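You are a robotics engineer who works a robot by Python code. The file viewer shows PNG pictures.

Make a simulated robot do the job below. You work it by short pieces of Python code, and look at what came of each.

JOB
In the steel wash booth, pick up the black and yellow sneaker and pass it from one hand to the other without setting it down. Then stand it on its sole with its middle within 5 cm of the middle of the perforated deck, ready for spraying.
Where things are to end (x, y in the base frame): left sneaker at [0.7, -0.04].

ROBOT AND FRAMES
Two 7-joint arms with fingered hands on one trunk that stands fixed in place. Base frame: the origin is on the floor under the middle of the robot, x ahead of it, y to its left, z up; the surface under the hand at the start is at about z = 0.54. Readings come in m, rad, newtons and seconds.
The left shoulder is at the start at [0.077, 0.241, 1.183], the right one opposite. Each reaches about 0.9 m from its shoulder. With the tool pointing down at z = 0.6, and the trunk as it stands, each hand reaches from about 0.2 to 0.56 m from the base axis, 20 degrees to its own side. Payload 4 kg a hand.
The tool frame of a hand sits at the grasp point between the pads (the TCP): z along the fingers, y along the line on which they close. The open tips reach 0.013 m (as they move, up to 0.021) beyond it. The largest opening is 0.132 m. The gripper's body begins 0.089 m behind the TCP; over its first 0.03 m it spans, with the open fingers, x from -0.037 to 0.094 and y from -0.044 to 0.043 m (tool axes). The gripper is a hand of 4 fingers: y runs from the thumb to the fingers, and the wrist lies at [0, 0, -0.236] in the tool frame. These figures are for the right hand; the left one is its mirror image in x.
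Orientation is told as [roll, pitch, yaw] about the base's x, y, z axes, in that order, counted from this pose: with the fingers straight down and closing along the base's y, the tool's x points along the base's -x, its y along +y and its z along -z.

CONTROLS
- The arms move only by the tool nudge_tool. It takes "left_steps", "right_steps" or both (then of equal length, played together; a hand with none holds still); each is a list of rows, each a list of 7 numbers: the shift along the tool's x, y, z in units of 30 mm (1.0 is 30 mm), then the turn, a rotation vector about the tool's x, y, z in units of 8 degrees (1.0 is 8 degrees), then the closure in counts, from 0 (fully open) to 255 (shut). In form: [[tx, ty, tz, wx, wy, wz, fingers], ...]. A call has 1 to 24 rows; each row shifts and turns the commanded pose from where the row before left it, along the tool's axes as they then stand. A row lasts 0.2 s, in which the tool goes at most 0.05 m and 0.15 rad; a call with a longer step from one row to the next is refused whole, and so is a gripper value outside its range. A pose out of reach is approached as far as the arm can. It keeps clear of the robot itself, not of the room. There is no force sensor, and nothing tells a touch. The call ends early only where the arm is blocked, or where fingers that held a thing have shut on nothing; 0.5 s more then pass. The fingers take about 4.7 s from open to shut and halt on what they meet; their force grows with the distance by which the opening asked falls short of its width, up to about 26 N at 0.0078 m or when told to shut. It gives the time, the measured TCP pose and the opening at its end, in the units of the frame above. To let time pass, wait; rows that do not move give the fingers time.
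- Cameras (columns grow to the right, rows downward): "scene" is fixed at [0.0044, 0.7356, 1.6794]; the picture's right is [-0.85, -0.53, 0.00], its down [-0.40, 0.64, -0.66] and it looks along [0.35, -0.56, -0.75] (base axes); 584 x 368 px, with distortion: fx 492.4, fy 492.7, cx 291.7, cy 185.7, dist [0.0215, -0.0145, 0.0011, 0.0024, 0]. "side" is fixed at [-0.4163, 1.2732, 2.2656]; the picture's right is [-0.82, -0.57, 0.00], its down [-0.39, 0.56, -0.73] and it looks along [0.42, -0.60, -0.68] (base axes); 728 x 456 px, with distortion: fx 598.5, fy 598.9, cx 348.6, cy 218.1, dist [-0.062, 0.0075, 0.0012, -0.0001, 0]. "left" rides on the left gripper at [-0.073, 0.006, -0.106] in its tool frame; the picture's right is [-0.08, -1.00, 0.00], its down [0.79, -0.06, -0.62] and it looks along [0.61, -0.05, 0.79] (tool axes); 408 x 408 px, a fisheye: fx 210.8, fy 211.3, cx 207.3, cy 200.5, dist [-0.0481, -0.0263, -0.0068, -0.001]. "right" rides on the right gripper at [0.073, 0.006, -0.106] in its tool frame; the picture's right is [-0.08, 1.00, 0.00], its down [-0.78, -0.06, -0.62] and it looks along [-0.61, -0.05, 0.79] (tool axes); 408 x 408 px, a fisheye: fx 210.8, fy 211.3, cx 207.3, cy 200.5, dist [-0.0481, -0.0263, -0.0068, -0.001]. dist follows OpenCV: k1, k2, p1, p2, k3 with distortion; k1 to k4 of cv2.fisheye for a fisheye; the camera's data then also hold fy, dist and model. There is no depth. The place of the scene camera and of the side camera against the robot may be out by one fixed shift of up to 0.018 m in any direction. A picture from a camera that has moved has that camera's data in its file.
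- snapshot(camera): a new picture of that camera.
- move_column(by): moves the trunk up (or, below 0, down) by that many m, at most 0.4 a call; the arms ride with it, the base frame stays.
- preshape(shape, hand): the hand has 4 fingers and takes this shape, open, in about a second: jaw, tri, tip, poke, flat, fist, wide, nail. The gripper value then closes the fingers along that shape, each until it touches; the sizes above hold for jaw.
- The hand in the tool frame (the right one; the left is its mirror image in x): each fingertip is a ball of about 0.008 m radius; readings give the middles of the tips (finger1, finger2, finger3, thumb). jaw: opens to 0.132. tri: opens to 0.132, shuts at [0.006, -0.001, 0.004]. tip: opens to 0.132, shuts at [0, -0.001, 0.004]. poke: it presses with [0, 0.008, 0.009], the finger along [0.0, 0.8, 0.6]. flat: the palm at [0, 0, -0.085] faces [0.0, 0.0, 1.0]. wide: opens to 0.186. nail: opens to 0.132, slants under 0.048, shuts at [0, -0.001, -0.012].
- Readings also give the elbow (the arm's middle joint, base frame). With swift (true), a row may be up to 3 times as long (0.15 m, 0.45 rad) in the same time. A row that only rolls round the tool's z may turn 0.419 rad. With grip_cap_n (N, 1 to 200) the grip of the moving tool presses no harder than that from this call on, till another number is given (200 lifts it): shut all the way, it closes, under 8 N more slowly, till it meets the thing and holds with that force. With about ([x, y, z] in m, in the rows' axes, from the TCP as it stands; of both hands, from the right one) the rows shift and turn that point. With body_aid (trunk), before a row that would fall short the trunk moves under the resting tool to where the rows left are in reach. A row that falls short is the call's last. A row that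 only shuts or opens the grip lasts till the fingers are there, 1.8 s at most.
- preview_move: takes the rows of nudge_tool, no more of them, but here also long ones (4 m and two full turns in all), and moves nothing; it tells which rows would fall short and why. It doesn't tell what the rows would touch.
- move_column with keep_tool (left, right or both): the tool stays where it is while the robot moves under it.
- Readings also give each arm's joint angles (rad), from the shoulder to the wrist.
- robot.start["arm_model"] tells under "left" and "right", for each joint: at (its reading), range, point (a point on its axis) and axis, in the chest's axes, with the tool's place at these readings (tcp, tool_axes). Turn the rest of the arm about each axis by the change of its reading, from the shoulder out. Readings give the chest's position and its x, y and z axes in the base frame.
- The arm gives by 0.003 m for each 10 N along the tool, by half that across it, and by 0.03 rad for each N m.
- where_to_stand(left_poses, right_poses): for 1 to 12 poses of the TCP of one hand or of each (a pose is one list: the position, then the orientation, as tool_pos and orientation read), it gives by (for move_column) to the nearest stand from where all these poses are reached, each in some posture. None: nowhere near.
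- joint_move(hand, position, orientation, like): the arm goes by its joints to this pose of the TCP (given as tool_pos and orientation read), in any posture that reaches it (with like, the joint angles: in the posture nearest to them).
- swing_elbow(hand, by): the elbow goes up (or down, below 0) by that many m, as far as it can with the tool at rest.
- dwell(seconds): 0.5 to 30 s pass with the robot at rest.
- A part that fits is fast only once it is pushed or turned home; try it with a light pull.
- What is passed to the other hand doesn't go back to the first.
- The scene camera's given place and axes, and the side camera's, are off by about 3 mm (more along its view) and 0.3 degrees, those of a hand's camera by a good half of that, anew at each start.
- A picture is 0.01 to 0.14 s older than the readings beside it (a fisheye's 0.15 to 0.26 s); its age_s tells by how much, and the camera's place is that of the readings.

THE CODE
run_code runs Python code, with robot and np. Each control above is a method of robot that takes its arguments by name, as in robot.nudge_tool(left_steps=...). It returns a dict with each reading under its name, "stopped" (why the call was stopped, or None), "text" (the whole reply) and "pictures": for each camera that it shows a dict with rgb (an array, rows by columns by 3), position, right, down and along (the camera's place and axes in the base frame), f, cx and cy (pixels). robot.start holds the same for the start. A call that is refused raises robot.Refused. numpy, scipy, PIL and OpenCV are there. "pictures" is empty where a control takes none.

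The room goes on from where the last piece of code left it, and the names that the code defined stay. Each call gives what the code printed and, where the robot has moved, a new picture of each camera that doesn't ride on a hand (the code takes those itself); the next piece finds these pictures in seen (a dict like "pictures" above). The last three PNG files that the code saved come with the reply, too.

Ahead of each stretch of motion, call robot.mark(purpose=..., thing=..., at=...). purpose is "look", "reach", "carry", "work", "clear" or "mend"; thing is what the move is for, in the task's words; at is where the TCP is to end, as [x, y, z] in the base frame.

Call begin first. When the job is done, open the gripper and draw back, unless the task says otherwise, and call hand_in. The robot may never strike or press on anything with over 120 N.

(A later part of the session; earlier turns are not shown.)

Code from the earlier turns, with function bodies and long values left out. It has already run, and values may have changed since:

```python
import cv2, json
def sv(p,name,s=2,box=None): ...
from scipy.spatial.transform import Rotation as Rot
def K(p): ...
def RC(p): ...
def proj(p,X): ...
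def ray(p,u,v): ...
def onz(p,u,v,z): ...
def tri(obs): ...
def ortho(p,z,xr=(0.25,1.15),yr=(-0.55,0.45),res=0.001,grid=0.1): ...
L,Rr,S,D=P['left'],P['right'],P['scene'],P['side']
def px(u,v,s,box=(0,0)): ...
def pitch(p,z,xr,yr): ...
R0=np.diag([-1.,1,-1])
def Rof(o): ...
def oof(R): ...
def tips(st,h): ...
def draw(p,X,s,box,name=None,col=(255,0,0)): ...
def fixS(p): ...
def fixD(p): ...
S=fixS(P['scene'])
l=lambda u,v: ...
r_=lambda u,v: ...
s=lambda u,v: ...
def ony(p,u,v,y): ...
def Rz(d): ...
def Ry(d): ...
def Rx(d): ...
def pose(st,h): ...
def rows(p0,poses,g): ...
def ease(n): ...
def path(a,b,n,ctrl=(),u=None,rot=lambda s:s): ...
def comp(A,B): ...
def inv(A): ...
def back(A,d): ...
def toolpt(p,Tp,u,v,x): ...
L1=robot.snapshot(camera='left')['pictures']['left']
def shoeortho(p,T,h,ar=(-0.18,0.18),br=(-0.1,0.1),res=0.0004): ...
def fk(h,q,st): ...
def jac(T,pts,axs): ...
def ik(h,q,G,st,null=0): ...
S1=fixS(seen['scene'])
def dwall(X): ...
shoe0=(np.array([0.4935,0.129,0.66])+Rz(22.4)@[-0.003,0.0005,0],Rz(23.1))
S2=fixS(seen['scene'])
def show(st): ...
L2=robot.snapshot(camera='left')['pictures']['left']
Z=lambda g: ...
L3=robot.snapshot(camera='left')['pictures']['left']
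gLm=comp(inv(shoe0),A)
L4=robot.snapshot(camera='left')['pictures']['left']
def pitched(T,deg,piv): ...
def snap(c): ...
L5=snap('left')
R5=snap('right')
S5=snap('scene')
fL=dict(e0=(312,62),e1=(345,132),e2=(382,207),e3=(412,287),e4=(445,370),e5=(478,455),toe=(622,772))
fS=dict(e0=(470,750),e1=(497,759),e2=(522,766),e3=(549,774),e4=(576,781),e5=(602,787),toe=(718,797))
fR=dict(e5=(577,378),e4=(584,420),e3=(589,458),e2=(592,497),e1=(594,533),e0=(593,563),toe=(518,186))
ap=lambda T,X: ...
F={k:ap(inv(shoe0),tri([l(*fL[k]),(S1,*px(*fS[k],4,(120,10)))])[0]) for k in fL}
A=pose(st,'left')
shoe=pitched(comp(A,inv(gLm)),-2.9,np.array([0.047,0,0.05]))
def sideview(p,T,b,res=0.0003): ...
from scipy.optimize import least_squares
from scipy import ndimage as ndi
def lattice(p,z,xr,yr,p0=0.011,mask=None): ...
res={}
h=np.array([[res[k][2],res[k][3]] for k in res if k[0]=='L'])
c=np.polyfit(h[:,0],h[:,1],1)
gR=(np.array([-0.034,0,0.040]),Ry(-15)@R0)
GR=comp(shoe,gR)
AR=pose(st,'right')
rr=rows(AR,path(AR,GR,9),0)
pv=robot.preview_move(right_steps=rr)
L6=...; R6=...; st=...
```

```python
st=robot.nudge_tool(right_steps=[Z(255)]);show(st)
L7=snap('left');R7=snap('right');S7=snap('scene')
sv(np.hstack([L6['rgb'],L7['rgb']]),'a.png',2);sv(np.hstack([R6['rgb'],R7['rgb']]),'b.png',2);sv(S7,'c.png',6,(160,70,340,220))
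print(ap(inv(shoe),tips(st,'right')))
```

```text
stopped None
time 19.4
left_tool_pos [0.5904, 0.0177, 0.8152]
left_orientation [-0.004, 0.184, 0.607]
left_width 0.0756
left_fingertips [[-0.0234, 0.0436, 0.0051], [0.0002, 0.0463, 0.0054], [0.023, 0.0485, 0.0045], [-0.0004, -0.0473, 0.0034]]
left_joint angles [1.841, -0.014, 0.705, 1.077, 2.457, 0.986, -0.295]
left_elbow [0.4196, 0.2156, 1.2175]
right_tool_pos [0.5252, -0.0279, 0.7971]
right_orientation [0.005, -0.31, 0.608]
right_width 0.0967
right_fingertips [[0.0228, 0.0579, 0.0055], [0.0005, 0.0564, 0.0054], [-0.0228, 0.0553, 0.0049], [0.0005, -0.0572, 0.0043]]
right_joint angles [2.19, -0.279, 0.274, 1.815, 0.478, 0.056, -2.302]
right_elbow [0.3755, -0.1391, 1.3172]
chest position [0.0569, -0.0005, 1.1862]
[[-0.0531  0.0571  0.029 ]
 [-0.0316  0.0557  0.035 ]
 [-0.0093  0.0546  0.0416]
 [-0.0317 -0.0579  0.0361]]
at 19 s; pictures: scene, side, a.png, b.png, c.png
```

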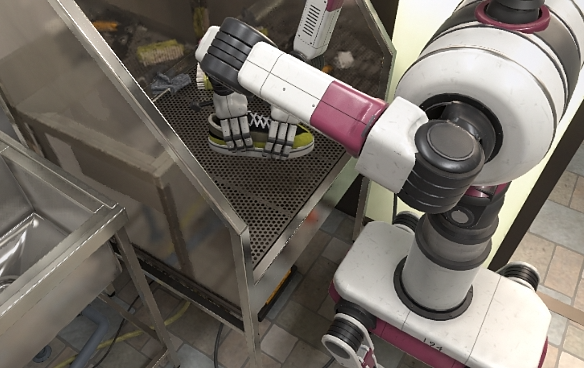

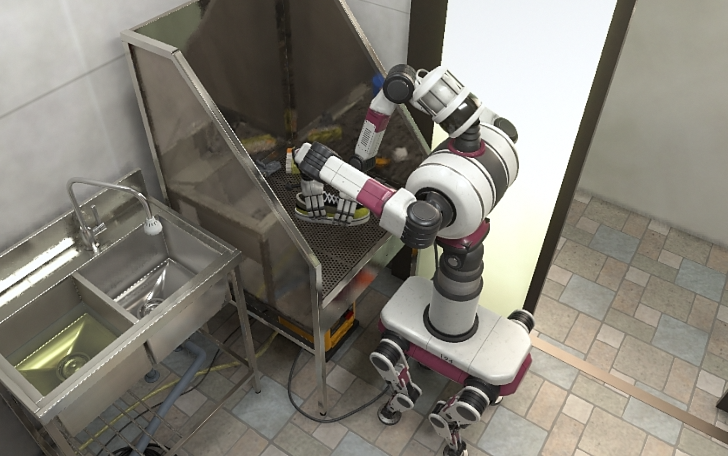

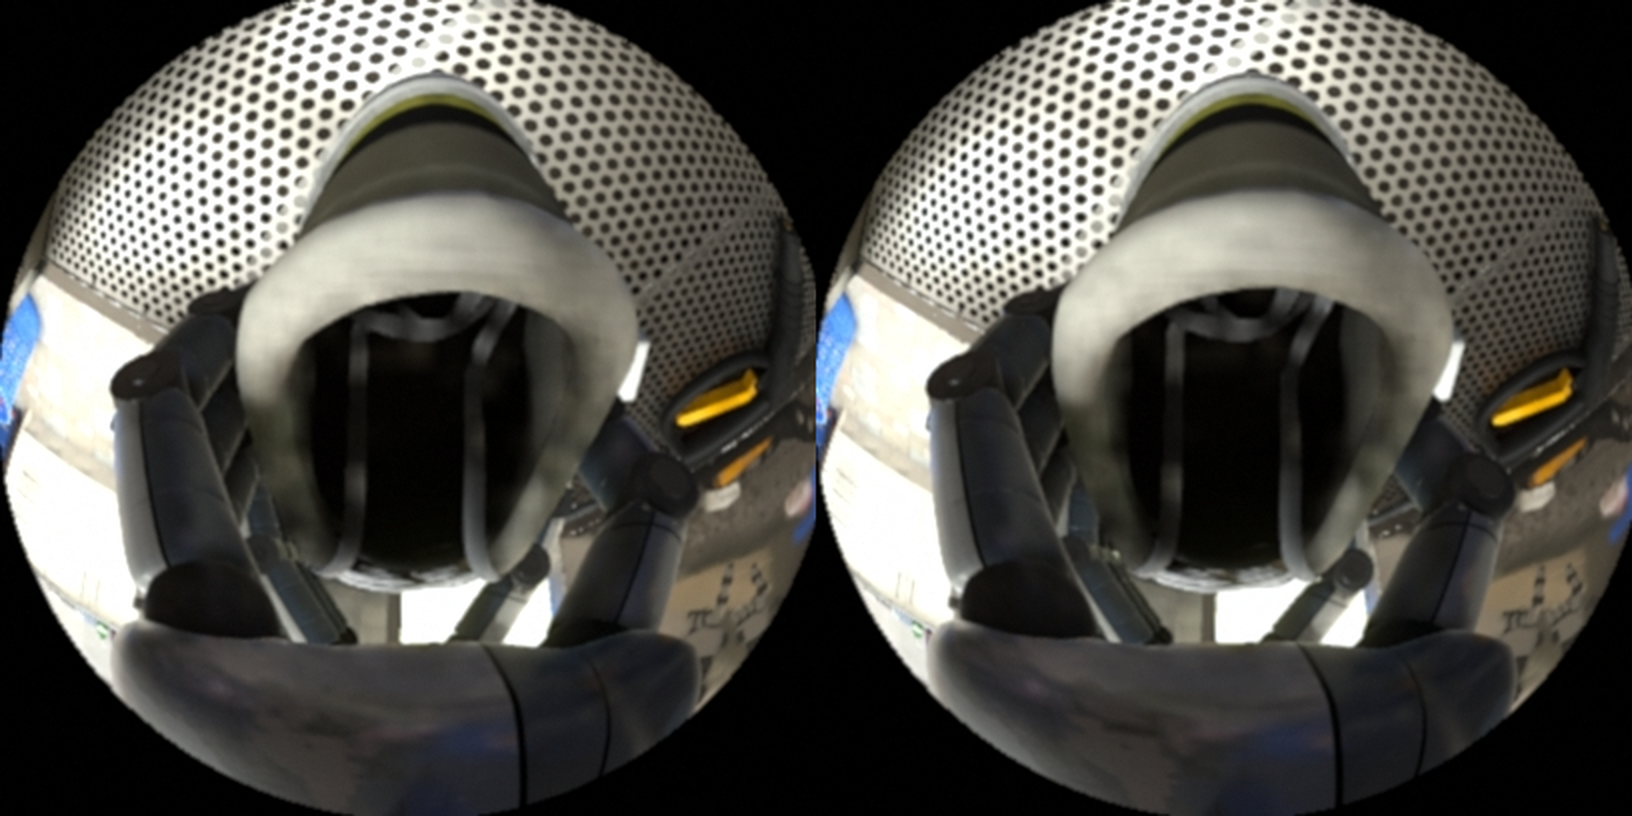

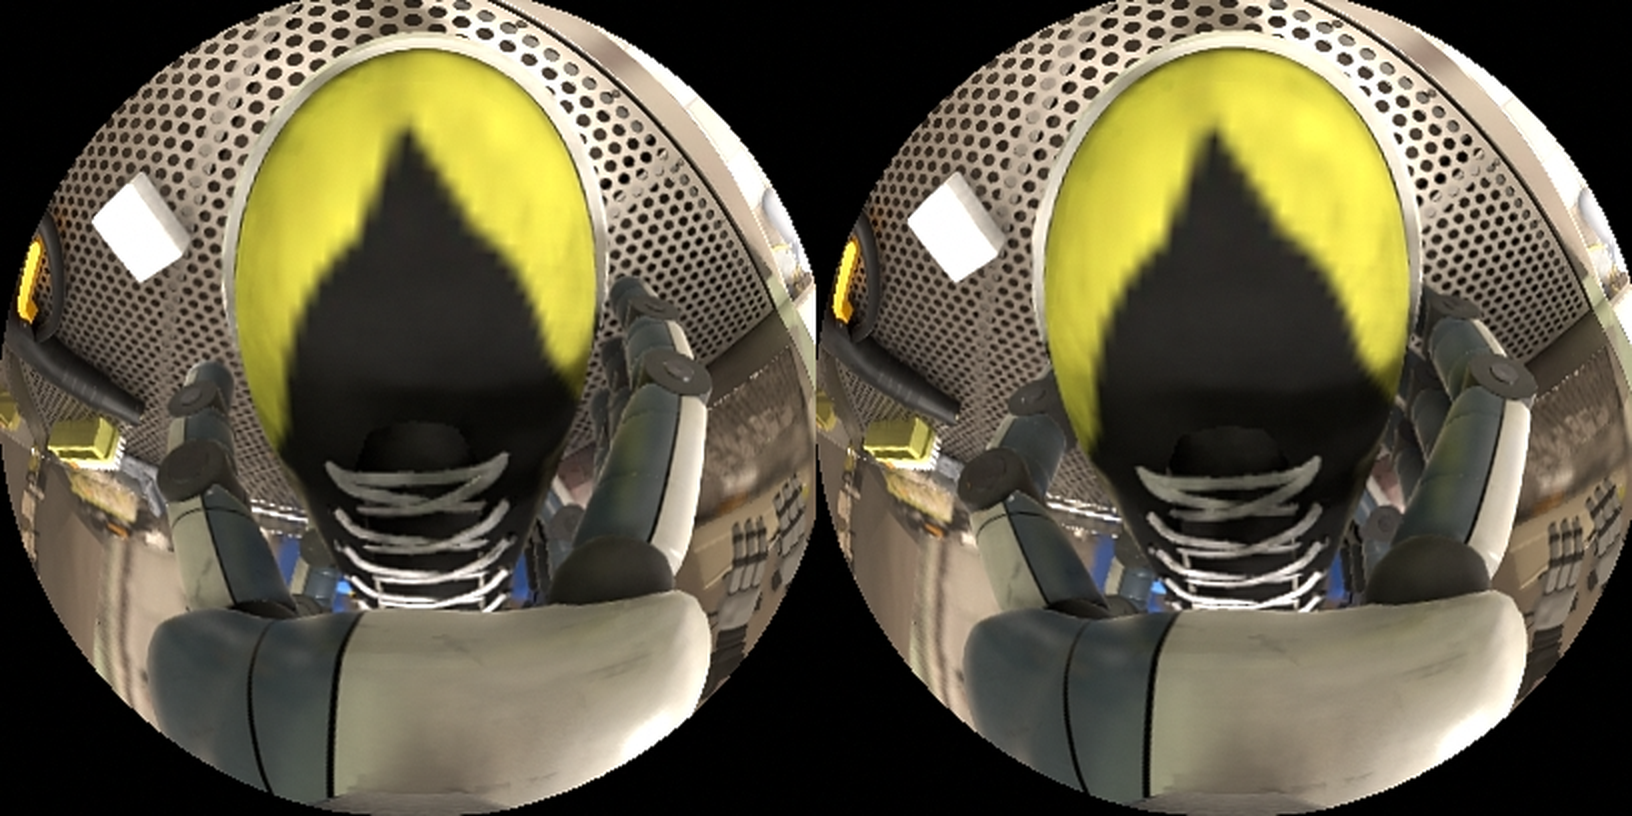

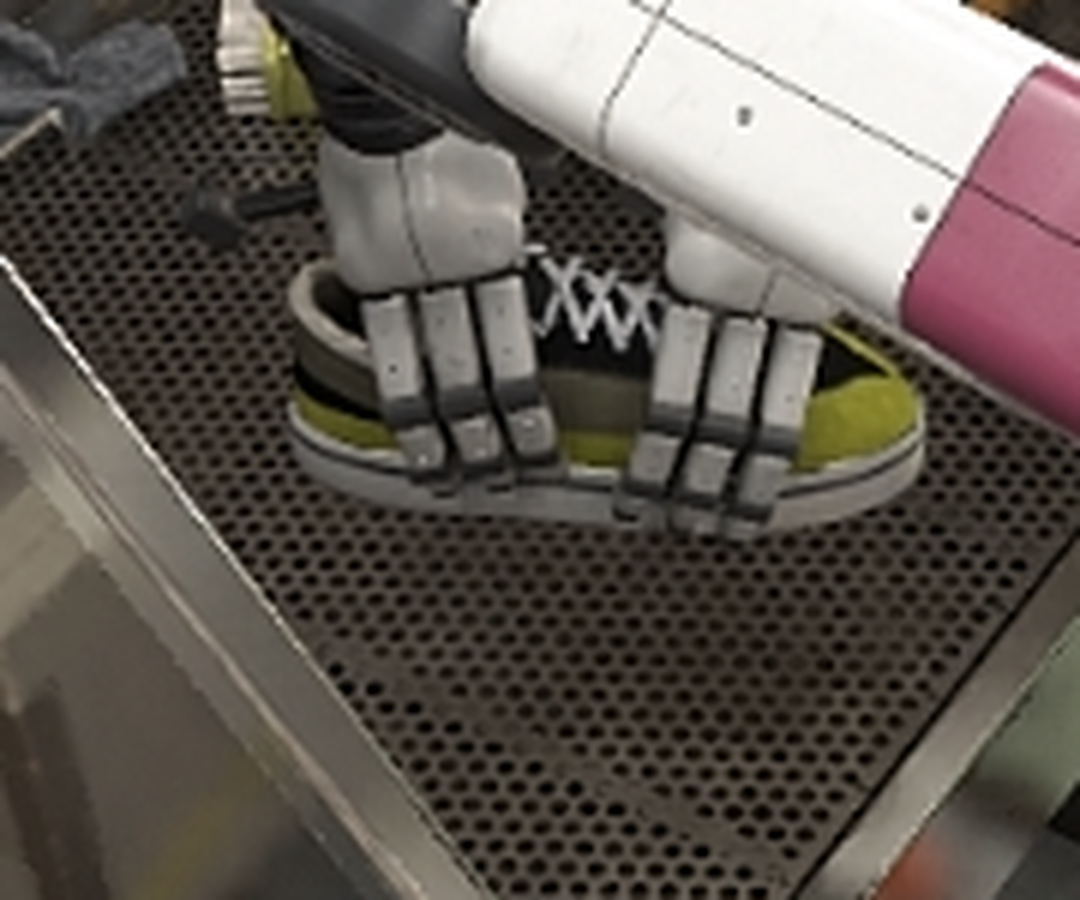

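```python
Lend=(np.array([0.47,0.16,0.96]),Rz(25)@R0)
robot.mark(purpose='clear',thing='black and yellow sneaker',at=Lend[0].tolist())
st=robot.nudge_tool(left_steps=[Z(0)]);show(st)
L8=snap('left');R8=snap('right');S8=snap('scene')
sv(np.hstack([L7['rgb'],L8['rgb']]),'a.png',2);sv(np.hstack([R7['rgb'],R8['rgb']]),'b.png',2);sv(S8,'c.png',6,(160,70,340,220))
```

```text
stopped None
time 20.7
left_tool_pos [0.5906, 0.0178, 0.8151]
left_orientation [-0.002, 0.183, 0.609]
left_width 0.1318
left_fingertips [[-0.0236, 0.0724, 0.0056], [-0.0003, 0.0718, 0.0051], [0.0223, 0.0723, 0.0054], [-0.0001, -0.0752, 0.0039]]
left_joint angles [1.841, -0.014, 0.705, 1.075, 2.457, 0.988, -0.297]
left_elbow [0.4196, 0.2156, 1.2175]
right_tool_pos [0.5257, -0.0285, 0.7948]
right_orientation [0.004, -0.31, 0.61]
right_width 0.0961
right_fingertips [[0.0228, 0.0579, 0.0055], [0.0005, 0.0564, 0.0054], [-0.0225, 0.054, 0.0051], [0.0007, -0.0578, 0.0039]]
right_joint angles [2.189, -0.283, 0.271, 1.812, 0.48, 0.052, -2.3]
right_elbow [0.3734, -0.1385, 1.3202]
chest position [0.0569, -0.0005, 1.1862]
at 21 s; pictures: scene, side, a.png, b.png, c.png
```

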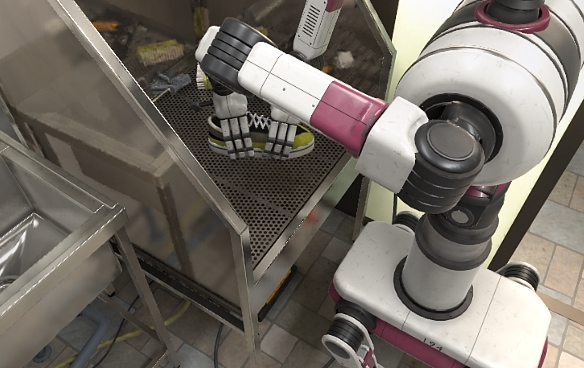

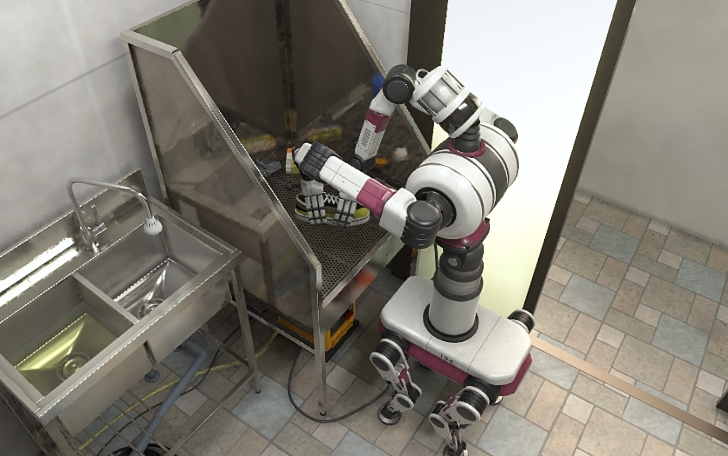

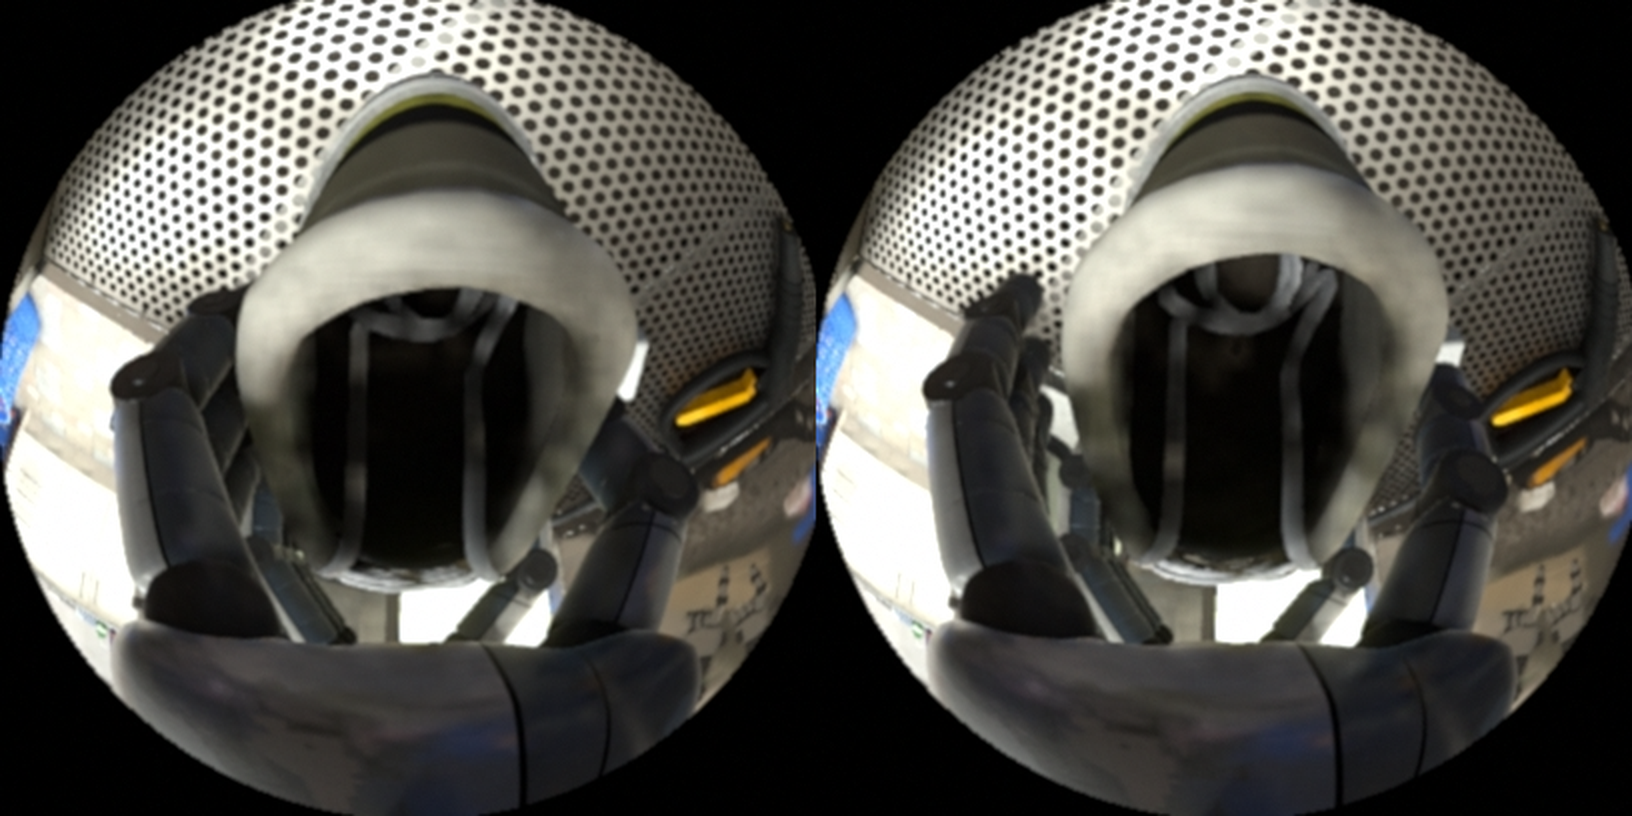

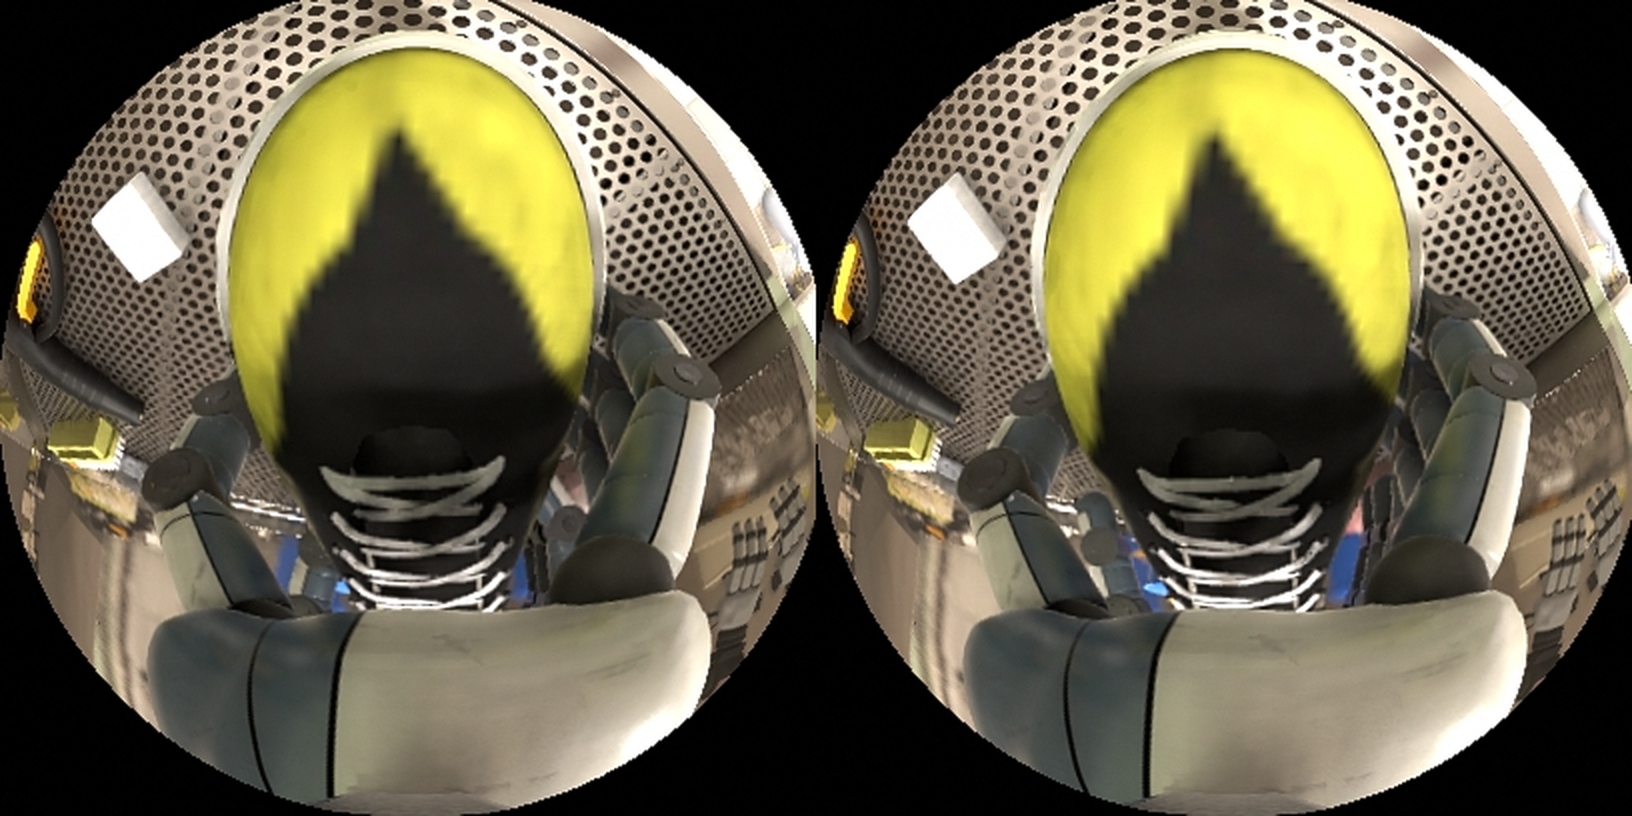

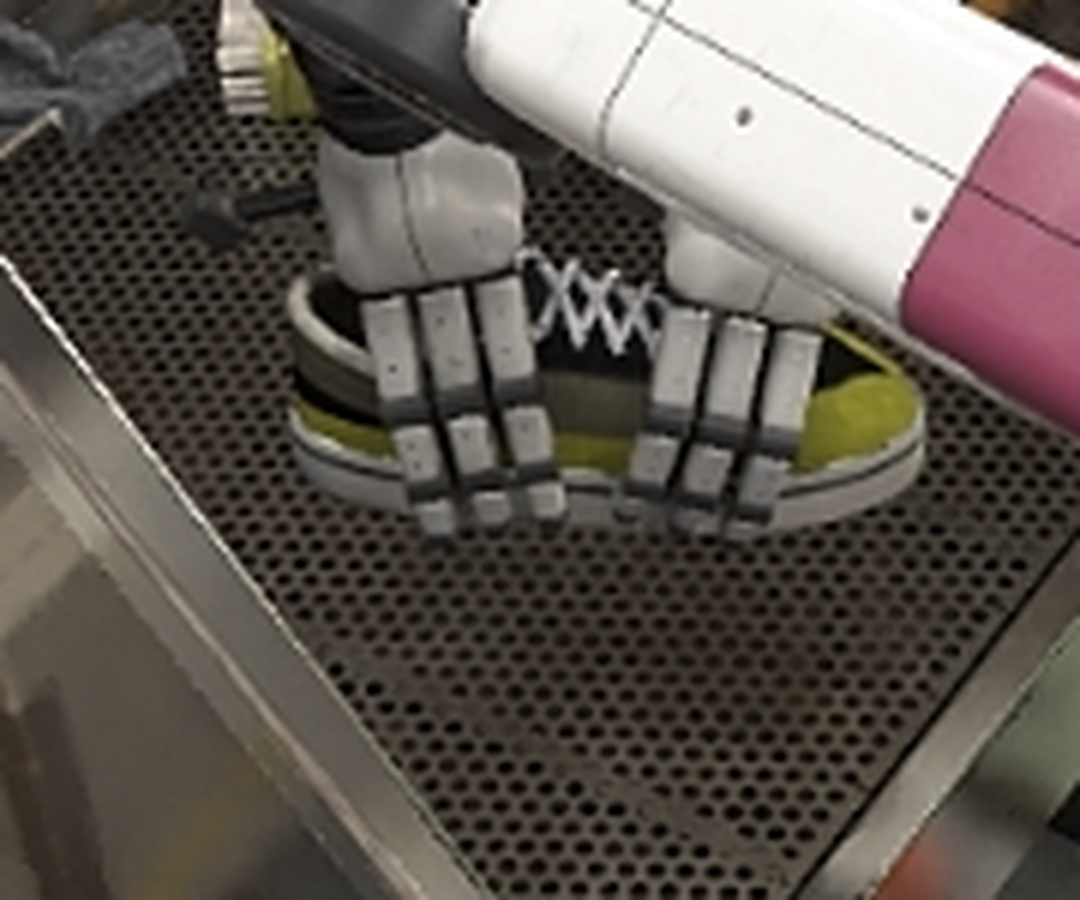

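```python
A=pose(st,'left');AR=pose(st,'right')
pl=path(A,Lend,14,ctrl=[back(A,0.11)[0],(0.615,0.045,0.96)])
for T in pl[:9]: print(ap(inv(shoe),ap(T,[0,-0.066,0.013])),ap(inv(shoe),ap(T,[0.023,0.066,0.013])))
# sneaker in the right hand: as gripped, heel dipped by about 1.3 deg
gRm=comp(inv(pitched(shoe,1.3,np.array([-0.032,0,0.035]))),(np.array([0.5252,-0.0279,0.7965]),AR[1]));print(gRm[0],np.degrees(oof(gRm[1])))
shoeE=(np.array([0.703,-0.04,0.66]),Rz(5))
outl=np.array([[-.137,0],[-.12,.03],[-.08,.047],[-.04,.052],[0,.045],[.05,.04],[.11,.028],[.136,0],[.11,-.028],[.05,-.042],[0,-.052],[-.04,-.054],[-.08,-.045],[-.12,-.025]])
O=ap(shoeE,np.c_[outl,np.zeros(len(outl))])
ims=[]
for p in [Rr,R5,S,S2]:
    im=ortho(p,0.674,(0.35,1.1),(-0.42,0.33),res=0.0012)
    cv2.polylines(im,[np.c_[(0.33-O[:,1])/0.0012,(1.1-O[:,0])/0.0012].astype(np.int32)],True,(255,0,0),2);ims.append(im)
sv(np.vstack([np.hstack(ims[:2]),np.hstack(ims[2:])]),'a.png',1)
GE=comp(shoeE,gRm);print(GE[0])
q=ik('right',st['right_joint angles'],GE,st);print(q,fk('right',q,st)[1])
```

```text
[ 0.0461 -0.0665  0.0466] [0.0236 0.0655 0.0508]
[ 0.0484 -0.0663  0.0581] [0.0268 0.0658 0.062 ]
[ 0.052  -0.0658  0.0753] [0.0317 0.0666 0.0788]
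[ 0.0563 -0.0641  0.096 ] [0.0377 0.0685 0.099 ]
[ 0.0605 -0.0603  0.1176] [0.044  0.0727 0.12  ]
[ 0.0634 -0.0525  0.1377] [0.0493 0.0807 0.1396]
[ 0.0643 -0.0392  0.1548] [0.0526 0.0942 0.1561]
[ 0.0622 -0.0194  0.168 ] [0.0531 0.1143 0.1688]
[0.0571 0.0068 0.1771] [0.0503 0.1406 0.1774]
[-0.0326 -0.0007  0.0397] [ -0.0626 -16.561    0.2457]
[ 0.6706 -0.0436  0.6997]
[ 1.6442 -0.5455 -0.4373  0.9319  0.7036 -0.4377 -1.6676] [[ 0.0768 -0.1707  1.1841]
 [ 0.0768 -0.2417  1.1841]
 [ 0.1648 -0.1883  1.1814]
 [ 0.3759 -0.0747  1.1473]
 [ 0.4606 -0.0535  1.0874]
 [ 0.6035 -0.0495  0.9263]
 [ 0.6191 -0.0481  0.8736]]
at 21 s; pictures: a.png
```

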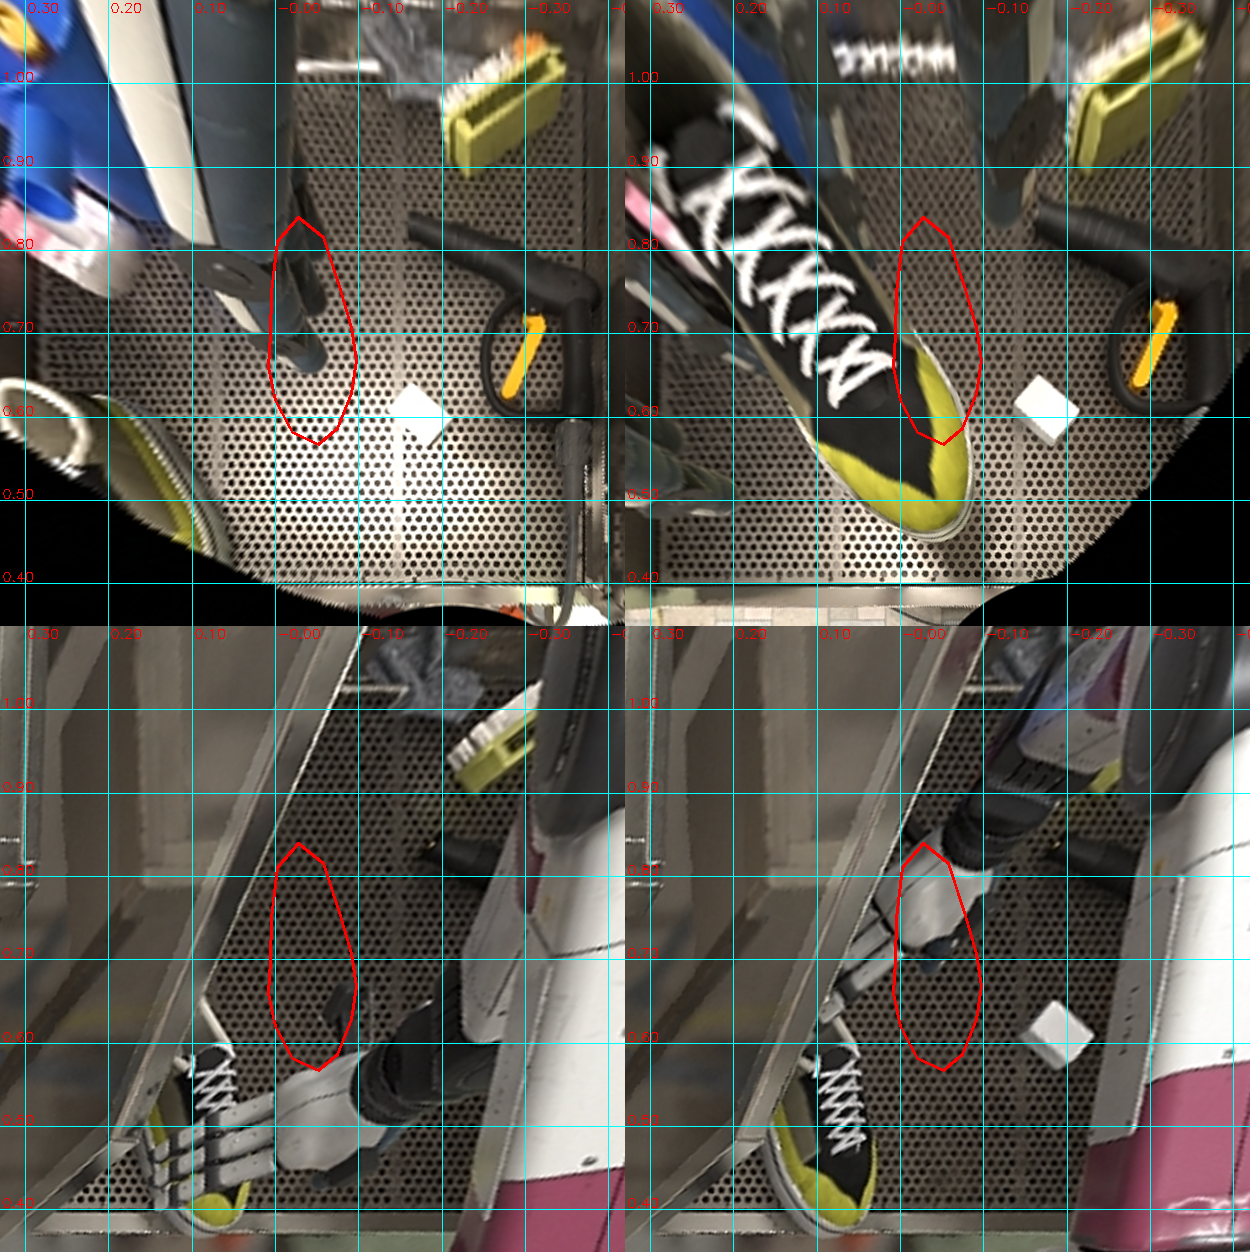

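```python
robot.mark(purpose='clear',thing='black and yellow sneaker',at=Lend[0].tolist())
rl=rows(A,pl,0);pv=robot.preview_move(left_steps=rl);print(pv['text'])
assert 'every row is in reach' in pv['text']
st=robot.nudge_tool(left_steps=rl);show(st)
assert st['stopped'] is None and st['right_width']>0.09
AR=pose(st,'right');Hov=(GE[0]+[0,0,0.016],GE[1])
pr=path(AR,Hov,15,ctrl=[(0.60,-0.04,0.795),(0.671,-0.0436,0.78)],rot=lambda s:s*1.15)
rr=rows(AR,pr,255);pv=robot.preview_move(right_steps=rr+rows(Hov,[GE],255));print(pv['text'])
assert 'every row is in reach' in pv['text']
robot.mark(purpose='carry',thing='black and yellow sneaker',at=GE[0].tolist())
st=robot.nudge_tool(right_steps=rr);show(st)
R9=snap('right');S9=snap('scene');D9=snap('side')
sv(np.hstack([R8['rgb'],R9['rgb']]),'b.png',2);sv(S9,'c.png',6,(140,60,320,210))
```

```text
every row is in reach
left fingertips at the last pose, as now bent (base frame): [[0.458, 0.235, 0.953], [0.437, 0.225, 0.953], [0.416, 0.216, 0.954], [0.5, 0.091, 0.956]]
stopped None
time 23.9
left_tool_pos [0.4686, 0.1601, 0.9586]
left_orientation [-0.002, -0.001, 0.436]
left_width 0.1316
left_fingertips [[-0.0225, 0.0746, 0.0046], [0.0002, 0.0742, 0.0049], [0.023, 0.0744, 0.0051], [-0.0005, -0.0754, 0.0028]]
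left_joint angles [2.508, 0.346, 0.539, 2.035, 2.215, 0.775, -0.152]
left_elbow [0.319, 0.343, 1.4074]
right_tool_pos [0.5256, -0.0284, 0.7948]
right_orientation [0.004, -0.31, 0.61]
right_width 0.096
right_fingertips [[0.0228, 0.0579, 0.0055], [0.0005, 0.0564, 0.0054], [-0.0225, 0.054, 0.0051], [0.0007, -0.0578, 0.0039]]
right_joint angles [2.189, -0.283, 0.271, 1.812, 0.478, 0.052, -2.299]
right_elbow [0.3773, -0.1365, 1.3163]
chest position [0.0569, -0.0005, 1.186]
right hand would fall short: row 3, 4, 5, 6, 7, 8, 9, 10, 11, 12 (row 3: the arm would meet the robot's body; short by 0.012 m and 0.035 rad; another posture of the arm reaches the last pose; with body_aid the robot looks for a place from which the rows are in reach)
right fingertips at the last pose, as now bent (base frame): [[0.644, 0.013, 0.69], [0.666, 0.013, 0.697], [0.688, 0.013, 0.703], [0.676, -0.1, 0.698]]
Traceback (most recent call last):
  File "code23", line 9, in <module>
    assert 'every row is in reach' in pv['text']
           ^^^^^^^^^^^^^^^^^^^^^^^^^^^^^^^^^^^^^
AssertionError
at 24 s; pictures: scene, side
```

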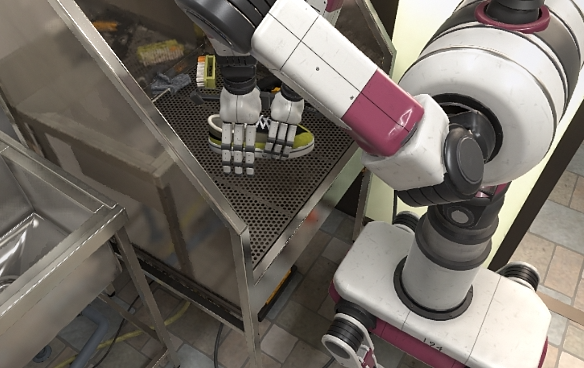

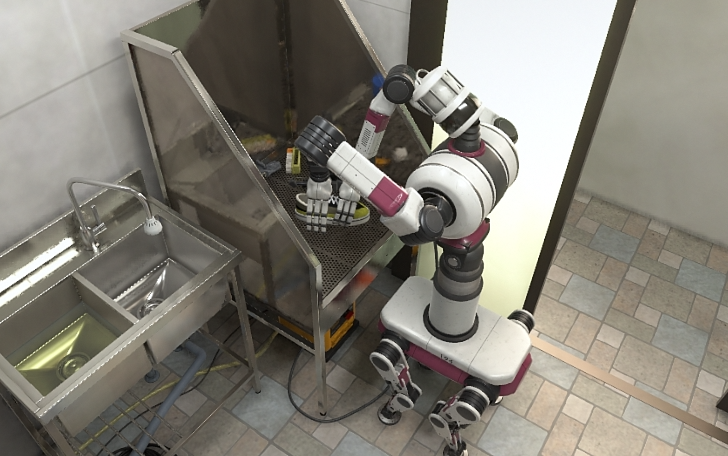

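```python
cands={}
for yaw in [5,12]:
  for nm,rot in [('lin',lambda s:s),('late',lambda s:s*s),('late2',lambda s:(s-0.3)/0.7)]:
    for cy in [-0.04,-0.07]:
        sE=(np.array([0.703,-0.04,0.66]),Rz(yaw));G_=comp(sE,gRm);H_=(G_[0]+[0,0,0.016],G_[1])
        pr=path(AR,H_,15,ctrl=[(0.60,cy,0.795),(G_[0][0],G_[0][1],0.78)],rot=rot)
        rr=rows(AR,pr,255);pv=robot.preview_move(right_steps=rr+rows(H_,[G_],255));print(yaw,nm,cy,pv['text'].split('\n')[0]);cands[yaw,nm,cy]=(rr,G_,H_)
```

```text
5 lin -0.04 right hand would fall short: row 3, 4, 5, 6, 7, 8, 9, 10, 11, 12, 13 (row 3: the arm would meet the robot's body; short by 0.012 m and 0.035 rad; another posture of the arm reaches the last pose; with body_aid the robot looks for a place from which the rows are in reach)
5 lin -0.07 right hand would fall short: row 3, 4, 5, 6, 7, 8, 9, 10, 11, 12, 13, 14 (row 3: the arm would meet the robot's body; short by 0.012 m and 0.017 rad; another posture of the arm reaches the last pose; with body_aid the robot looks for a place from which the rows are in reach)
5 late -0.04 right hand would fall short: row 2, 3, 4, 5, 6, 7, 8, 9, 10, 11, 12, 13, 14 (row 2: the arm would meet the robot's body; short by 0.006 m and 0.0 rad; another posture of the arm reaches the last pose; with body_aid the robot looks for a place from which the rows are in reach)
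5 late -0.07 right hand would fall short: row 5 (row 5: the arm would meet the robot's body; short by 0.009 m and 0.017 rad; another posture of the arm reaches the last pose; with body_aid the robot looks for a place from which the rows are in reach)
5 late2 -0.04 right hand would fall short: row 2, 3, 4, 5, 6, 7, 8, 9, 10, 11, 12, 13, 14 (row 2: the arm would meet the robot's body; short by 0.006 m and 0.0 rad; another posture of the arm reaches the last pose; with body_aid the robot looks for a place from which the rows are in reach)
5 late2 -0.07 right hand would fall short: row 6 (row 6: the arm would meet the robot's body; short by 0.01 m and 0.017 rad; another posture of the arm reaches the last pose; with body_aid the robot looks for a place from which the rows are in reach)
12 lin -0.04 right hand would fall short: row 3, 4, 5, 6, 7, 8, 9, 10, 11, 12, 13 (row 3: the arm would meet the robot's body; short by 0.012 m and 0.017 rad; another posture of the arm reaches the last pose; with body_aid the robot looks for a place from which the rows are in reach)
12 lin -0.07 right hand would fall short: row 3, 4, 5, 6, 7, 8, 9, 10, 11, 12, 13, 14 (row 3: the arm would meet the robot's body; short by 0.011 m and 0.017 rad; another posture of the arm reaches the last pose; with body_aid the robot looks for a place from which the rows are in reach)
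12 late -0.04 right hand would fall short: row 2, 3, 4, 5, 6, 7, 8, 9, 10, 11, 12, 13, 14 (row 2: the arm would meet the robot's body; short by 0.006 m and 0.0 rad; another posture of the arm reaches the last pose; with body_aid the robot looks for a place from which the rows are in reach)
12 late -0.07 right hand would fall short: row 6 (row 6: the arm would meet the robot's body; short by 0.018 m and 0.017 rad; another posture of the arm reaches the last pose; with body_aid the robot looks for a place from which the rows are in reach)
12 late2 -0.04 right hand would fall short: row 2, 3, 4, 5, 6, 7, 8, 9, 10, 11, 12, 13, 14 (row 2: the arm would meet the robot's body; short by 0.006 m and 0.0 rad; another posture of the arm reaches the last pose; with body_aid the robot looks for a place from which the rows are in reach)
12 late2 -0.07 right hand would fall short: row 6 (row 6: the arm would meet the robot's body; short by 0.01 m and 0.017 rad; another posture of the arm reaches the last pose; with body_aid the robot looks for a place from which the rows are in reach)
at 24 s; pictures: scene, side
```

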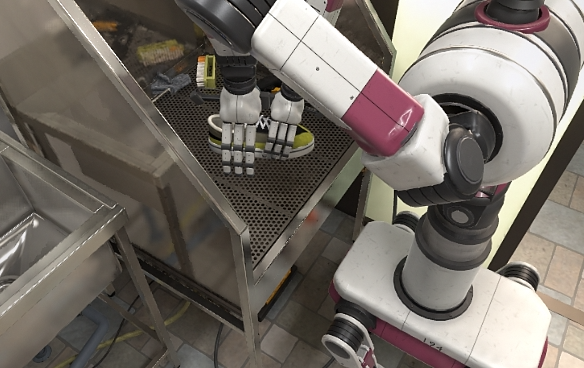

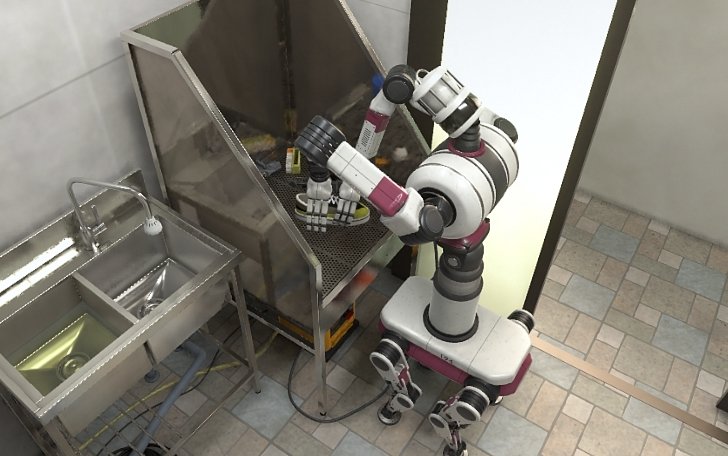

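```python
for nl in [0.3,0,-0.3,-0.6,-0.9,-1.2,-1.5,-1.8]:
    q1=ik('right',st['right_joint angles'],AR,st,nl);_,p1,_=fk('right',q1,st);print(nl,q1,p1[3])
sh,el,wr=fk('right',st['right_joint angles'],st)[1][[1,3,5]];ax=(wr-sh)/np.linalg.norm(wr-sh)
for a in range(-20,41,5): print(a,sh+Rot.from_rotvec(ax*np.radians(a)).apply(el-sh))
```

```text
0.3 [ 2.1856 -0.2904  0.2621  1.8075  0.2672  0.0496 -2.0857] [ 0.3762 -0.1359  1.3178]
0 [ 2.1826 -0.2796  0.2709  1.8075  0.4746  0.0539 -2.3019] [ 0.3775 -0.1392  1.3174]
-0.3 [ 2.1786 -0.2661  0.2819  1.8075  0.6806  0.0622 -2.5191] [ 0.3791 -0.1433  1.3169]
-0.6 [ 2.1727 -0.2469  0.2977  1.8075  0.8835  0.0774 -2.7379] [ 0.3813 -0.1492  1.3161]
-0.9 [ 2.1619 -0.2142  0.3249  1.8075  1.0779  0.1083 -2.9596] [ 0.3849 -0.1593  1.3143]
-1.2 [ 2.1361 -0.1457  0.3834  1.8076  1.2385  0.1806 -3.1787] [ 0.3921 -0.1807  1.3089]
-1.5 [ 2.0784 -0.0233  0.4956  1.8076  1.3028  0.3199 -3.3522] [ 0.4026 -0.2193  1.2937]
-1.8 [ 1.993   0.1111  0.6373  1.8075  1.2893  0.4848 -3.4707] [ 0.4104 -0.2618  1.2678]
-20 [ 0.3409 -0.0627  1.314 ]
-15 [ 0.3505 -0.0809  1.3179]
-10 [ 0.3597 -0.0996  1.32  ]
-5 [ 0.3683 -0.1188  1.3205]
0 [ 0.3763 -0.1381  1.3192]
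5 [ 0.3836 -0.1575  1.3162]
10 [ 0.3902 -0.1769  1.3116]
15 [ 0.396  -0.196   1.3053]
20 [ 0.401  -0.2148  1.2974]
25 [ 0.4052 -0.2331  1.288 ]
30 [ 0.4084 -0.2507  1.2771]
35 [ 0.4107 -0.2675  1.2649]
40 [ 0.4121 -0.2835  1.2514]
at 24 s; pictures: none, as the robot has not moved
```

```python
q0=np.array(st['right_joint angles']);T0=fk('right',q0,st)[0];corr=comp(inv(T0),AR)
Hi=(GE[0]+[0,0,0.05],GE[1])
jc={}
for j2 in [-0.22,-0.15,-0.08,0.0]:
    def f(q):
        T=comp(fk('right',q,st)[0],corr);return np.r_[T[0]-Hi[0],0.3*Rot.from_matrix(Hi[1]@T[1].T).as_rotvec(),q[1]-j2]
    qe=least_squares(f,[1.75,j2,0.4,1.1,-0.6,-0.5,-0.9]).x
    ps=[comp(fk('right',q0+(qe-q0)*s_,st)[0],corr) for s_ in ease(12)]
    rr=rows(AR,ps+path(Hi,Hov,4),255);pv=robot.preview_move(right_steps=rr+rows(Hov,[GE],255));print(j2,qe,pv['text'].split('\n')[0]);jc[j2]=(qe,ps)
    for T in ps[2:10:3]: print('   ',T[0],np.degrees(oof(T[1])))
for nm,rot in [('lin',lambda s:s),('late',lambda s:s*s),('mid',lambda s:s**1.5)]:
    for c1 in [(0.59,-0.08,0.795),(0.58,-0.10,0.795),(0.6,-0.09,0.80)]:
      for y2 in [-0.0436,-0.06]:
        pr=path(AR,Hov,15,ctrl=[c1,(GE[0][0],y2,0.78)],rot=rot)
        rr=rows(AR,pr,255);pv=robot.preview_move(right_steps=rr+rows(Hov,[GE],255));print(nm,c1,y2,pv['text'].split('\n')[0][:130]);cands[nm,c1,y2]=(rr,pr)
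```

```text
-0.22 [ 1.8298 -0.22    0.2803  1.0826 -0.7063 -0.4459 -0.8212] right hand would fall short: row 3 (row 3: the arm would meet the robot's body; short by 0.007 m and 0.017 rad; another posture of the arm reaches the last pose; with body_aid the robot looks for a place from which the rows are in reach)
    [ 0.5426 -0.0099  0.7878] [  4.234  -17.9581  31.1559]
    [0.5861 0.0038 0.7698] [  7.8855 -15.4342  22.052 ]
    [ 0.6426 -0.0227  0.7532] [  3.2787 -14.7024  10.9197]
-0.15 [ 1.8044 -0.15    0.4061  1.0826 -0.9393 -0.5048 -0.7019] right hand would fall short: row 4 (row 4: the arm would meet the robot's body; short by 0.013 m and 0.035 rad; another posture of the arm reaches the last pose; with body_aid the robot looks for a place from which the rows are in reach)
    [ 0.5375 -0.0027  0.7881] [  5.4344 -17.7727  31.7134]
    [0.5747 0.0177 0.7709] [  9.9479 -14.3975  23.5914]
    [ 0.6373 -0.0159  0.7534] [  3.9905 -13.9067  11.7994]
-0.08 [ 1.7684 -0.08    0.5399  1.0826 -1.1448 -0.5781 -0.6189] right hand would fall short: row 4 (row 4: the arm would meet the robot's body; short by 0.009 m and 0.035 rad; another posture of the arm reaches the last pose; with body_aid the robot looks for a place from which the rows are in reach)
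    [0.5312 0.0051 0.788 ] [  6.7546 -17.467   32.3647]
    [0.5611 0.0323 0.7719] [ 12.1447 -13.2169  25.4771]
    [ 0.6315 -0.0086  0.7536] [  4.7191 -13.0845  12.8721]
0.0 [ 1.7106 -0.      0.7109  1.0826 -1.3593 -0.6792 -0.5622] right hand would fall short: row 5 (row 5: the arm would meet the robot's body; short by 0.016 m and 0.052 rad; another posture of the arm reaches the last pose; with body_aid the robot looks for a place from which the rows are in reach)
    [0.5221 0.0151 0.7874] [  8.4669 -16.9896  33.2995]
    [0.5423 0.0513 0.7735] [ 14.9626 -11.8395  28.2583]
    [0.6243 0.0014 0.7542] [  5.6632 -12.2056  14.4368]
lin (0.59, -0.08, 0.795) -0.0436 right hand would fall short: row 4, 5, 6, 7, 8, 9, 10, 11, 12, 13, 14 (row 4: the arm would meet the robot's body; short by 0.012 
lin (0.59, -0.08, 0.795) -0.06 right hand would fall short: row 4 (row 4: the arm would meet the robot's body; short by 0.009 m and 0.017 rad; another posture of
lin (0.58, -0.1, 0.795) -0.0436 right hand would fall short: row 5 (row 5: the arm would meet the robot's body; short by 0.004 m and 0.017 rad; another posture of
lin (0.58, -0.1, 0.795) -0.06 right hand would fall short: row 6 (row 6: the arm would meet the robot's body; short by 0.018 m and 0.052 rad; another posture of
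lin (0.6, -0.09, 0.8) -0.0436 right hand would fall short: row 4 (row 4: the arm would meet the robot's body; short by 0.005 m and 0.017 rad; another posture of
lin (0.6, -0.09, 0.8) -0.06 right hand would fall short: row 5 (row 5: the arm would meet the robot's body; short by 0.019 m and 0.052 rad; another posture of
late (0.59, -0.08, 0.795) -0.0436 right hand would fall short: row 6 (row 6: the arm would meet the robot's body; short by 0.007 m and 0.017 rad; another posture of
late (0.59, -0.08, 0.795) -0.06 right hand would fall short: row 7 (row 7: the arm would meet the robot's body; short by 0.018 m and 0.035 rad; another posture of
late (0.58, -0.1, 0.795) -0.0436 right hand would fall short: row 7 (row 7: the arm would meet the robot's body; short by 0.01 m and 0.017 rad; another posture of 
late (0.58, -0.1, 0.795) -0.06 right hand would fall short: row 8 (row 8: the arm would meet the robot's body; short by 0.02 m and 0.052 rad; another posture of 
late (0.6, -0.09, 0.8) -0.0436 right hand would fall short: row 7 (row 7: the arm would meet the robot's body; short by 0.02 m and 0.035 rad; another posture of 
late (0.6, -0.09, 0.8) -0.06 right hand would fall short: row 7 (row 7: the arm would meet the robot's body; short by 0.016 m and 0.035 rad; another posture of
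mid (0.59, -0.08, 0.795) -0.0436 right hand would fall short: row 5 (row 5: the arm would meet the robot's body; short by 0.004 m and 0.0 rad; another posture of t
mid (0.59, -0.08, 0.795) -0.06 right hand would fall short: row 6 (row 6: the arm would meet the robot's body; short by 0.018 m and 0.035 rad; another posture of
mid (0.58, -0.1, 0.795) -0.0436 right hand would fall short: row 7 (row 7: the arm would meet the robot's body; short by 0.021 m and 0.052 rad; another posture of
mid (0.58, -0.1, 0.795) -0.06 right hand would fall short: row 7 (row 7: the arm would meet the robot's body; short by 0.016 m and 0.035 rad; another posture of
mid (0.6, -0.09, 0.8) -0.0436 right hand would fall short: row 6 (row 6: the arm would meet the robot's body; short by 0.017 m and 0.035 rad; another posture of
mid (0.6, -0.09, 0.8) -0.06 right hand would fall short: row 6 (row 6: the arm would meet the robot's body; short by 0.007 m and 0.017 rad; another posture of
at 24 s; pictures: scene, side
```

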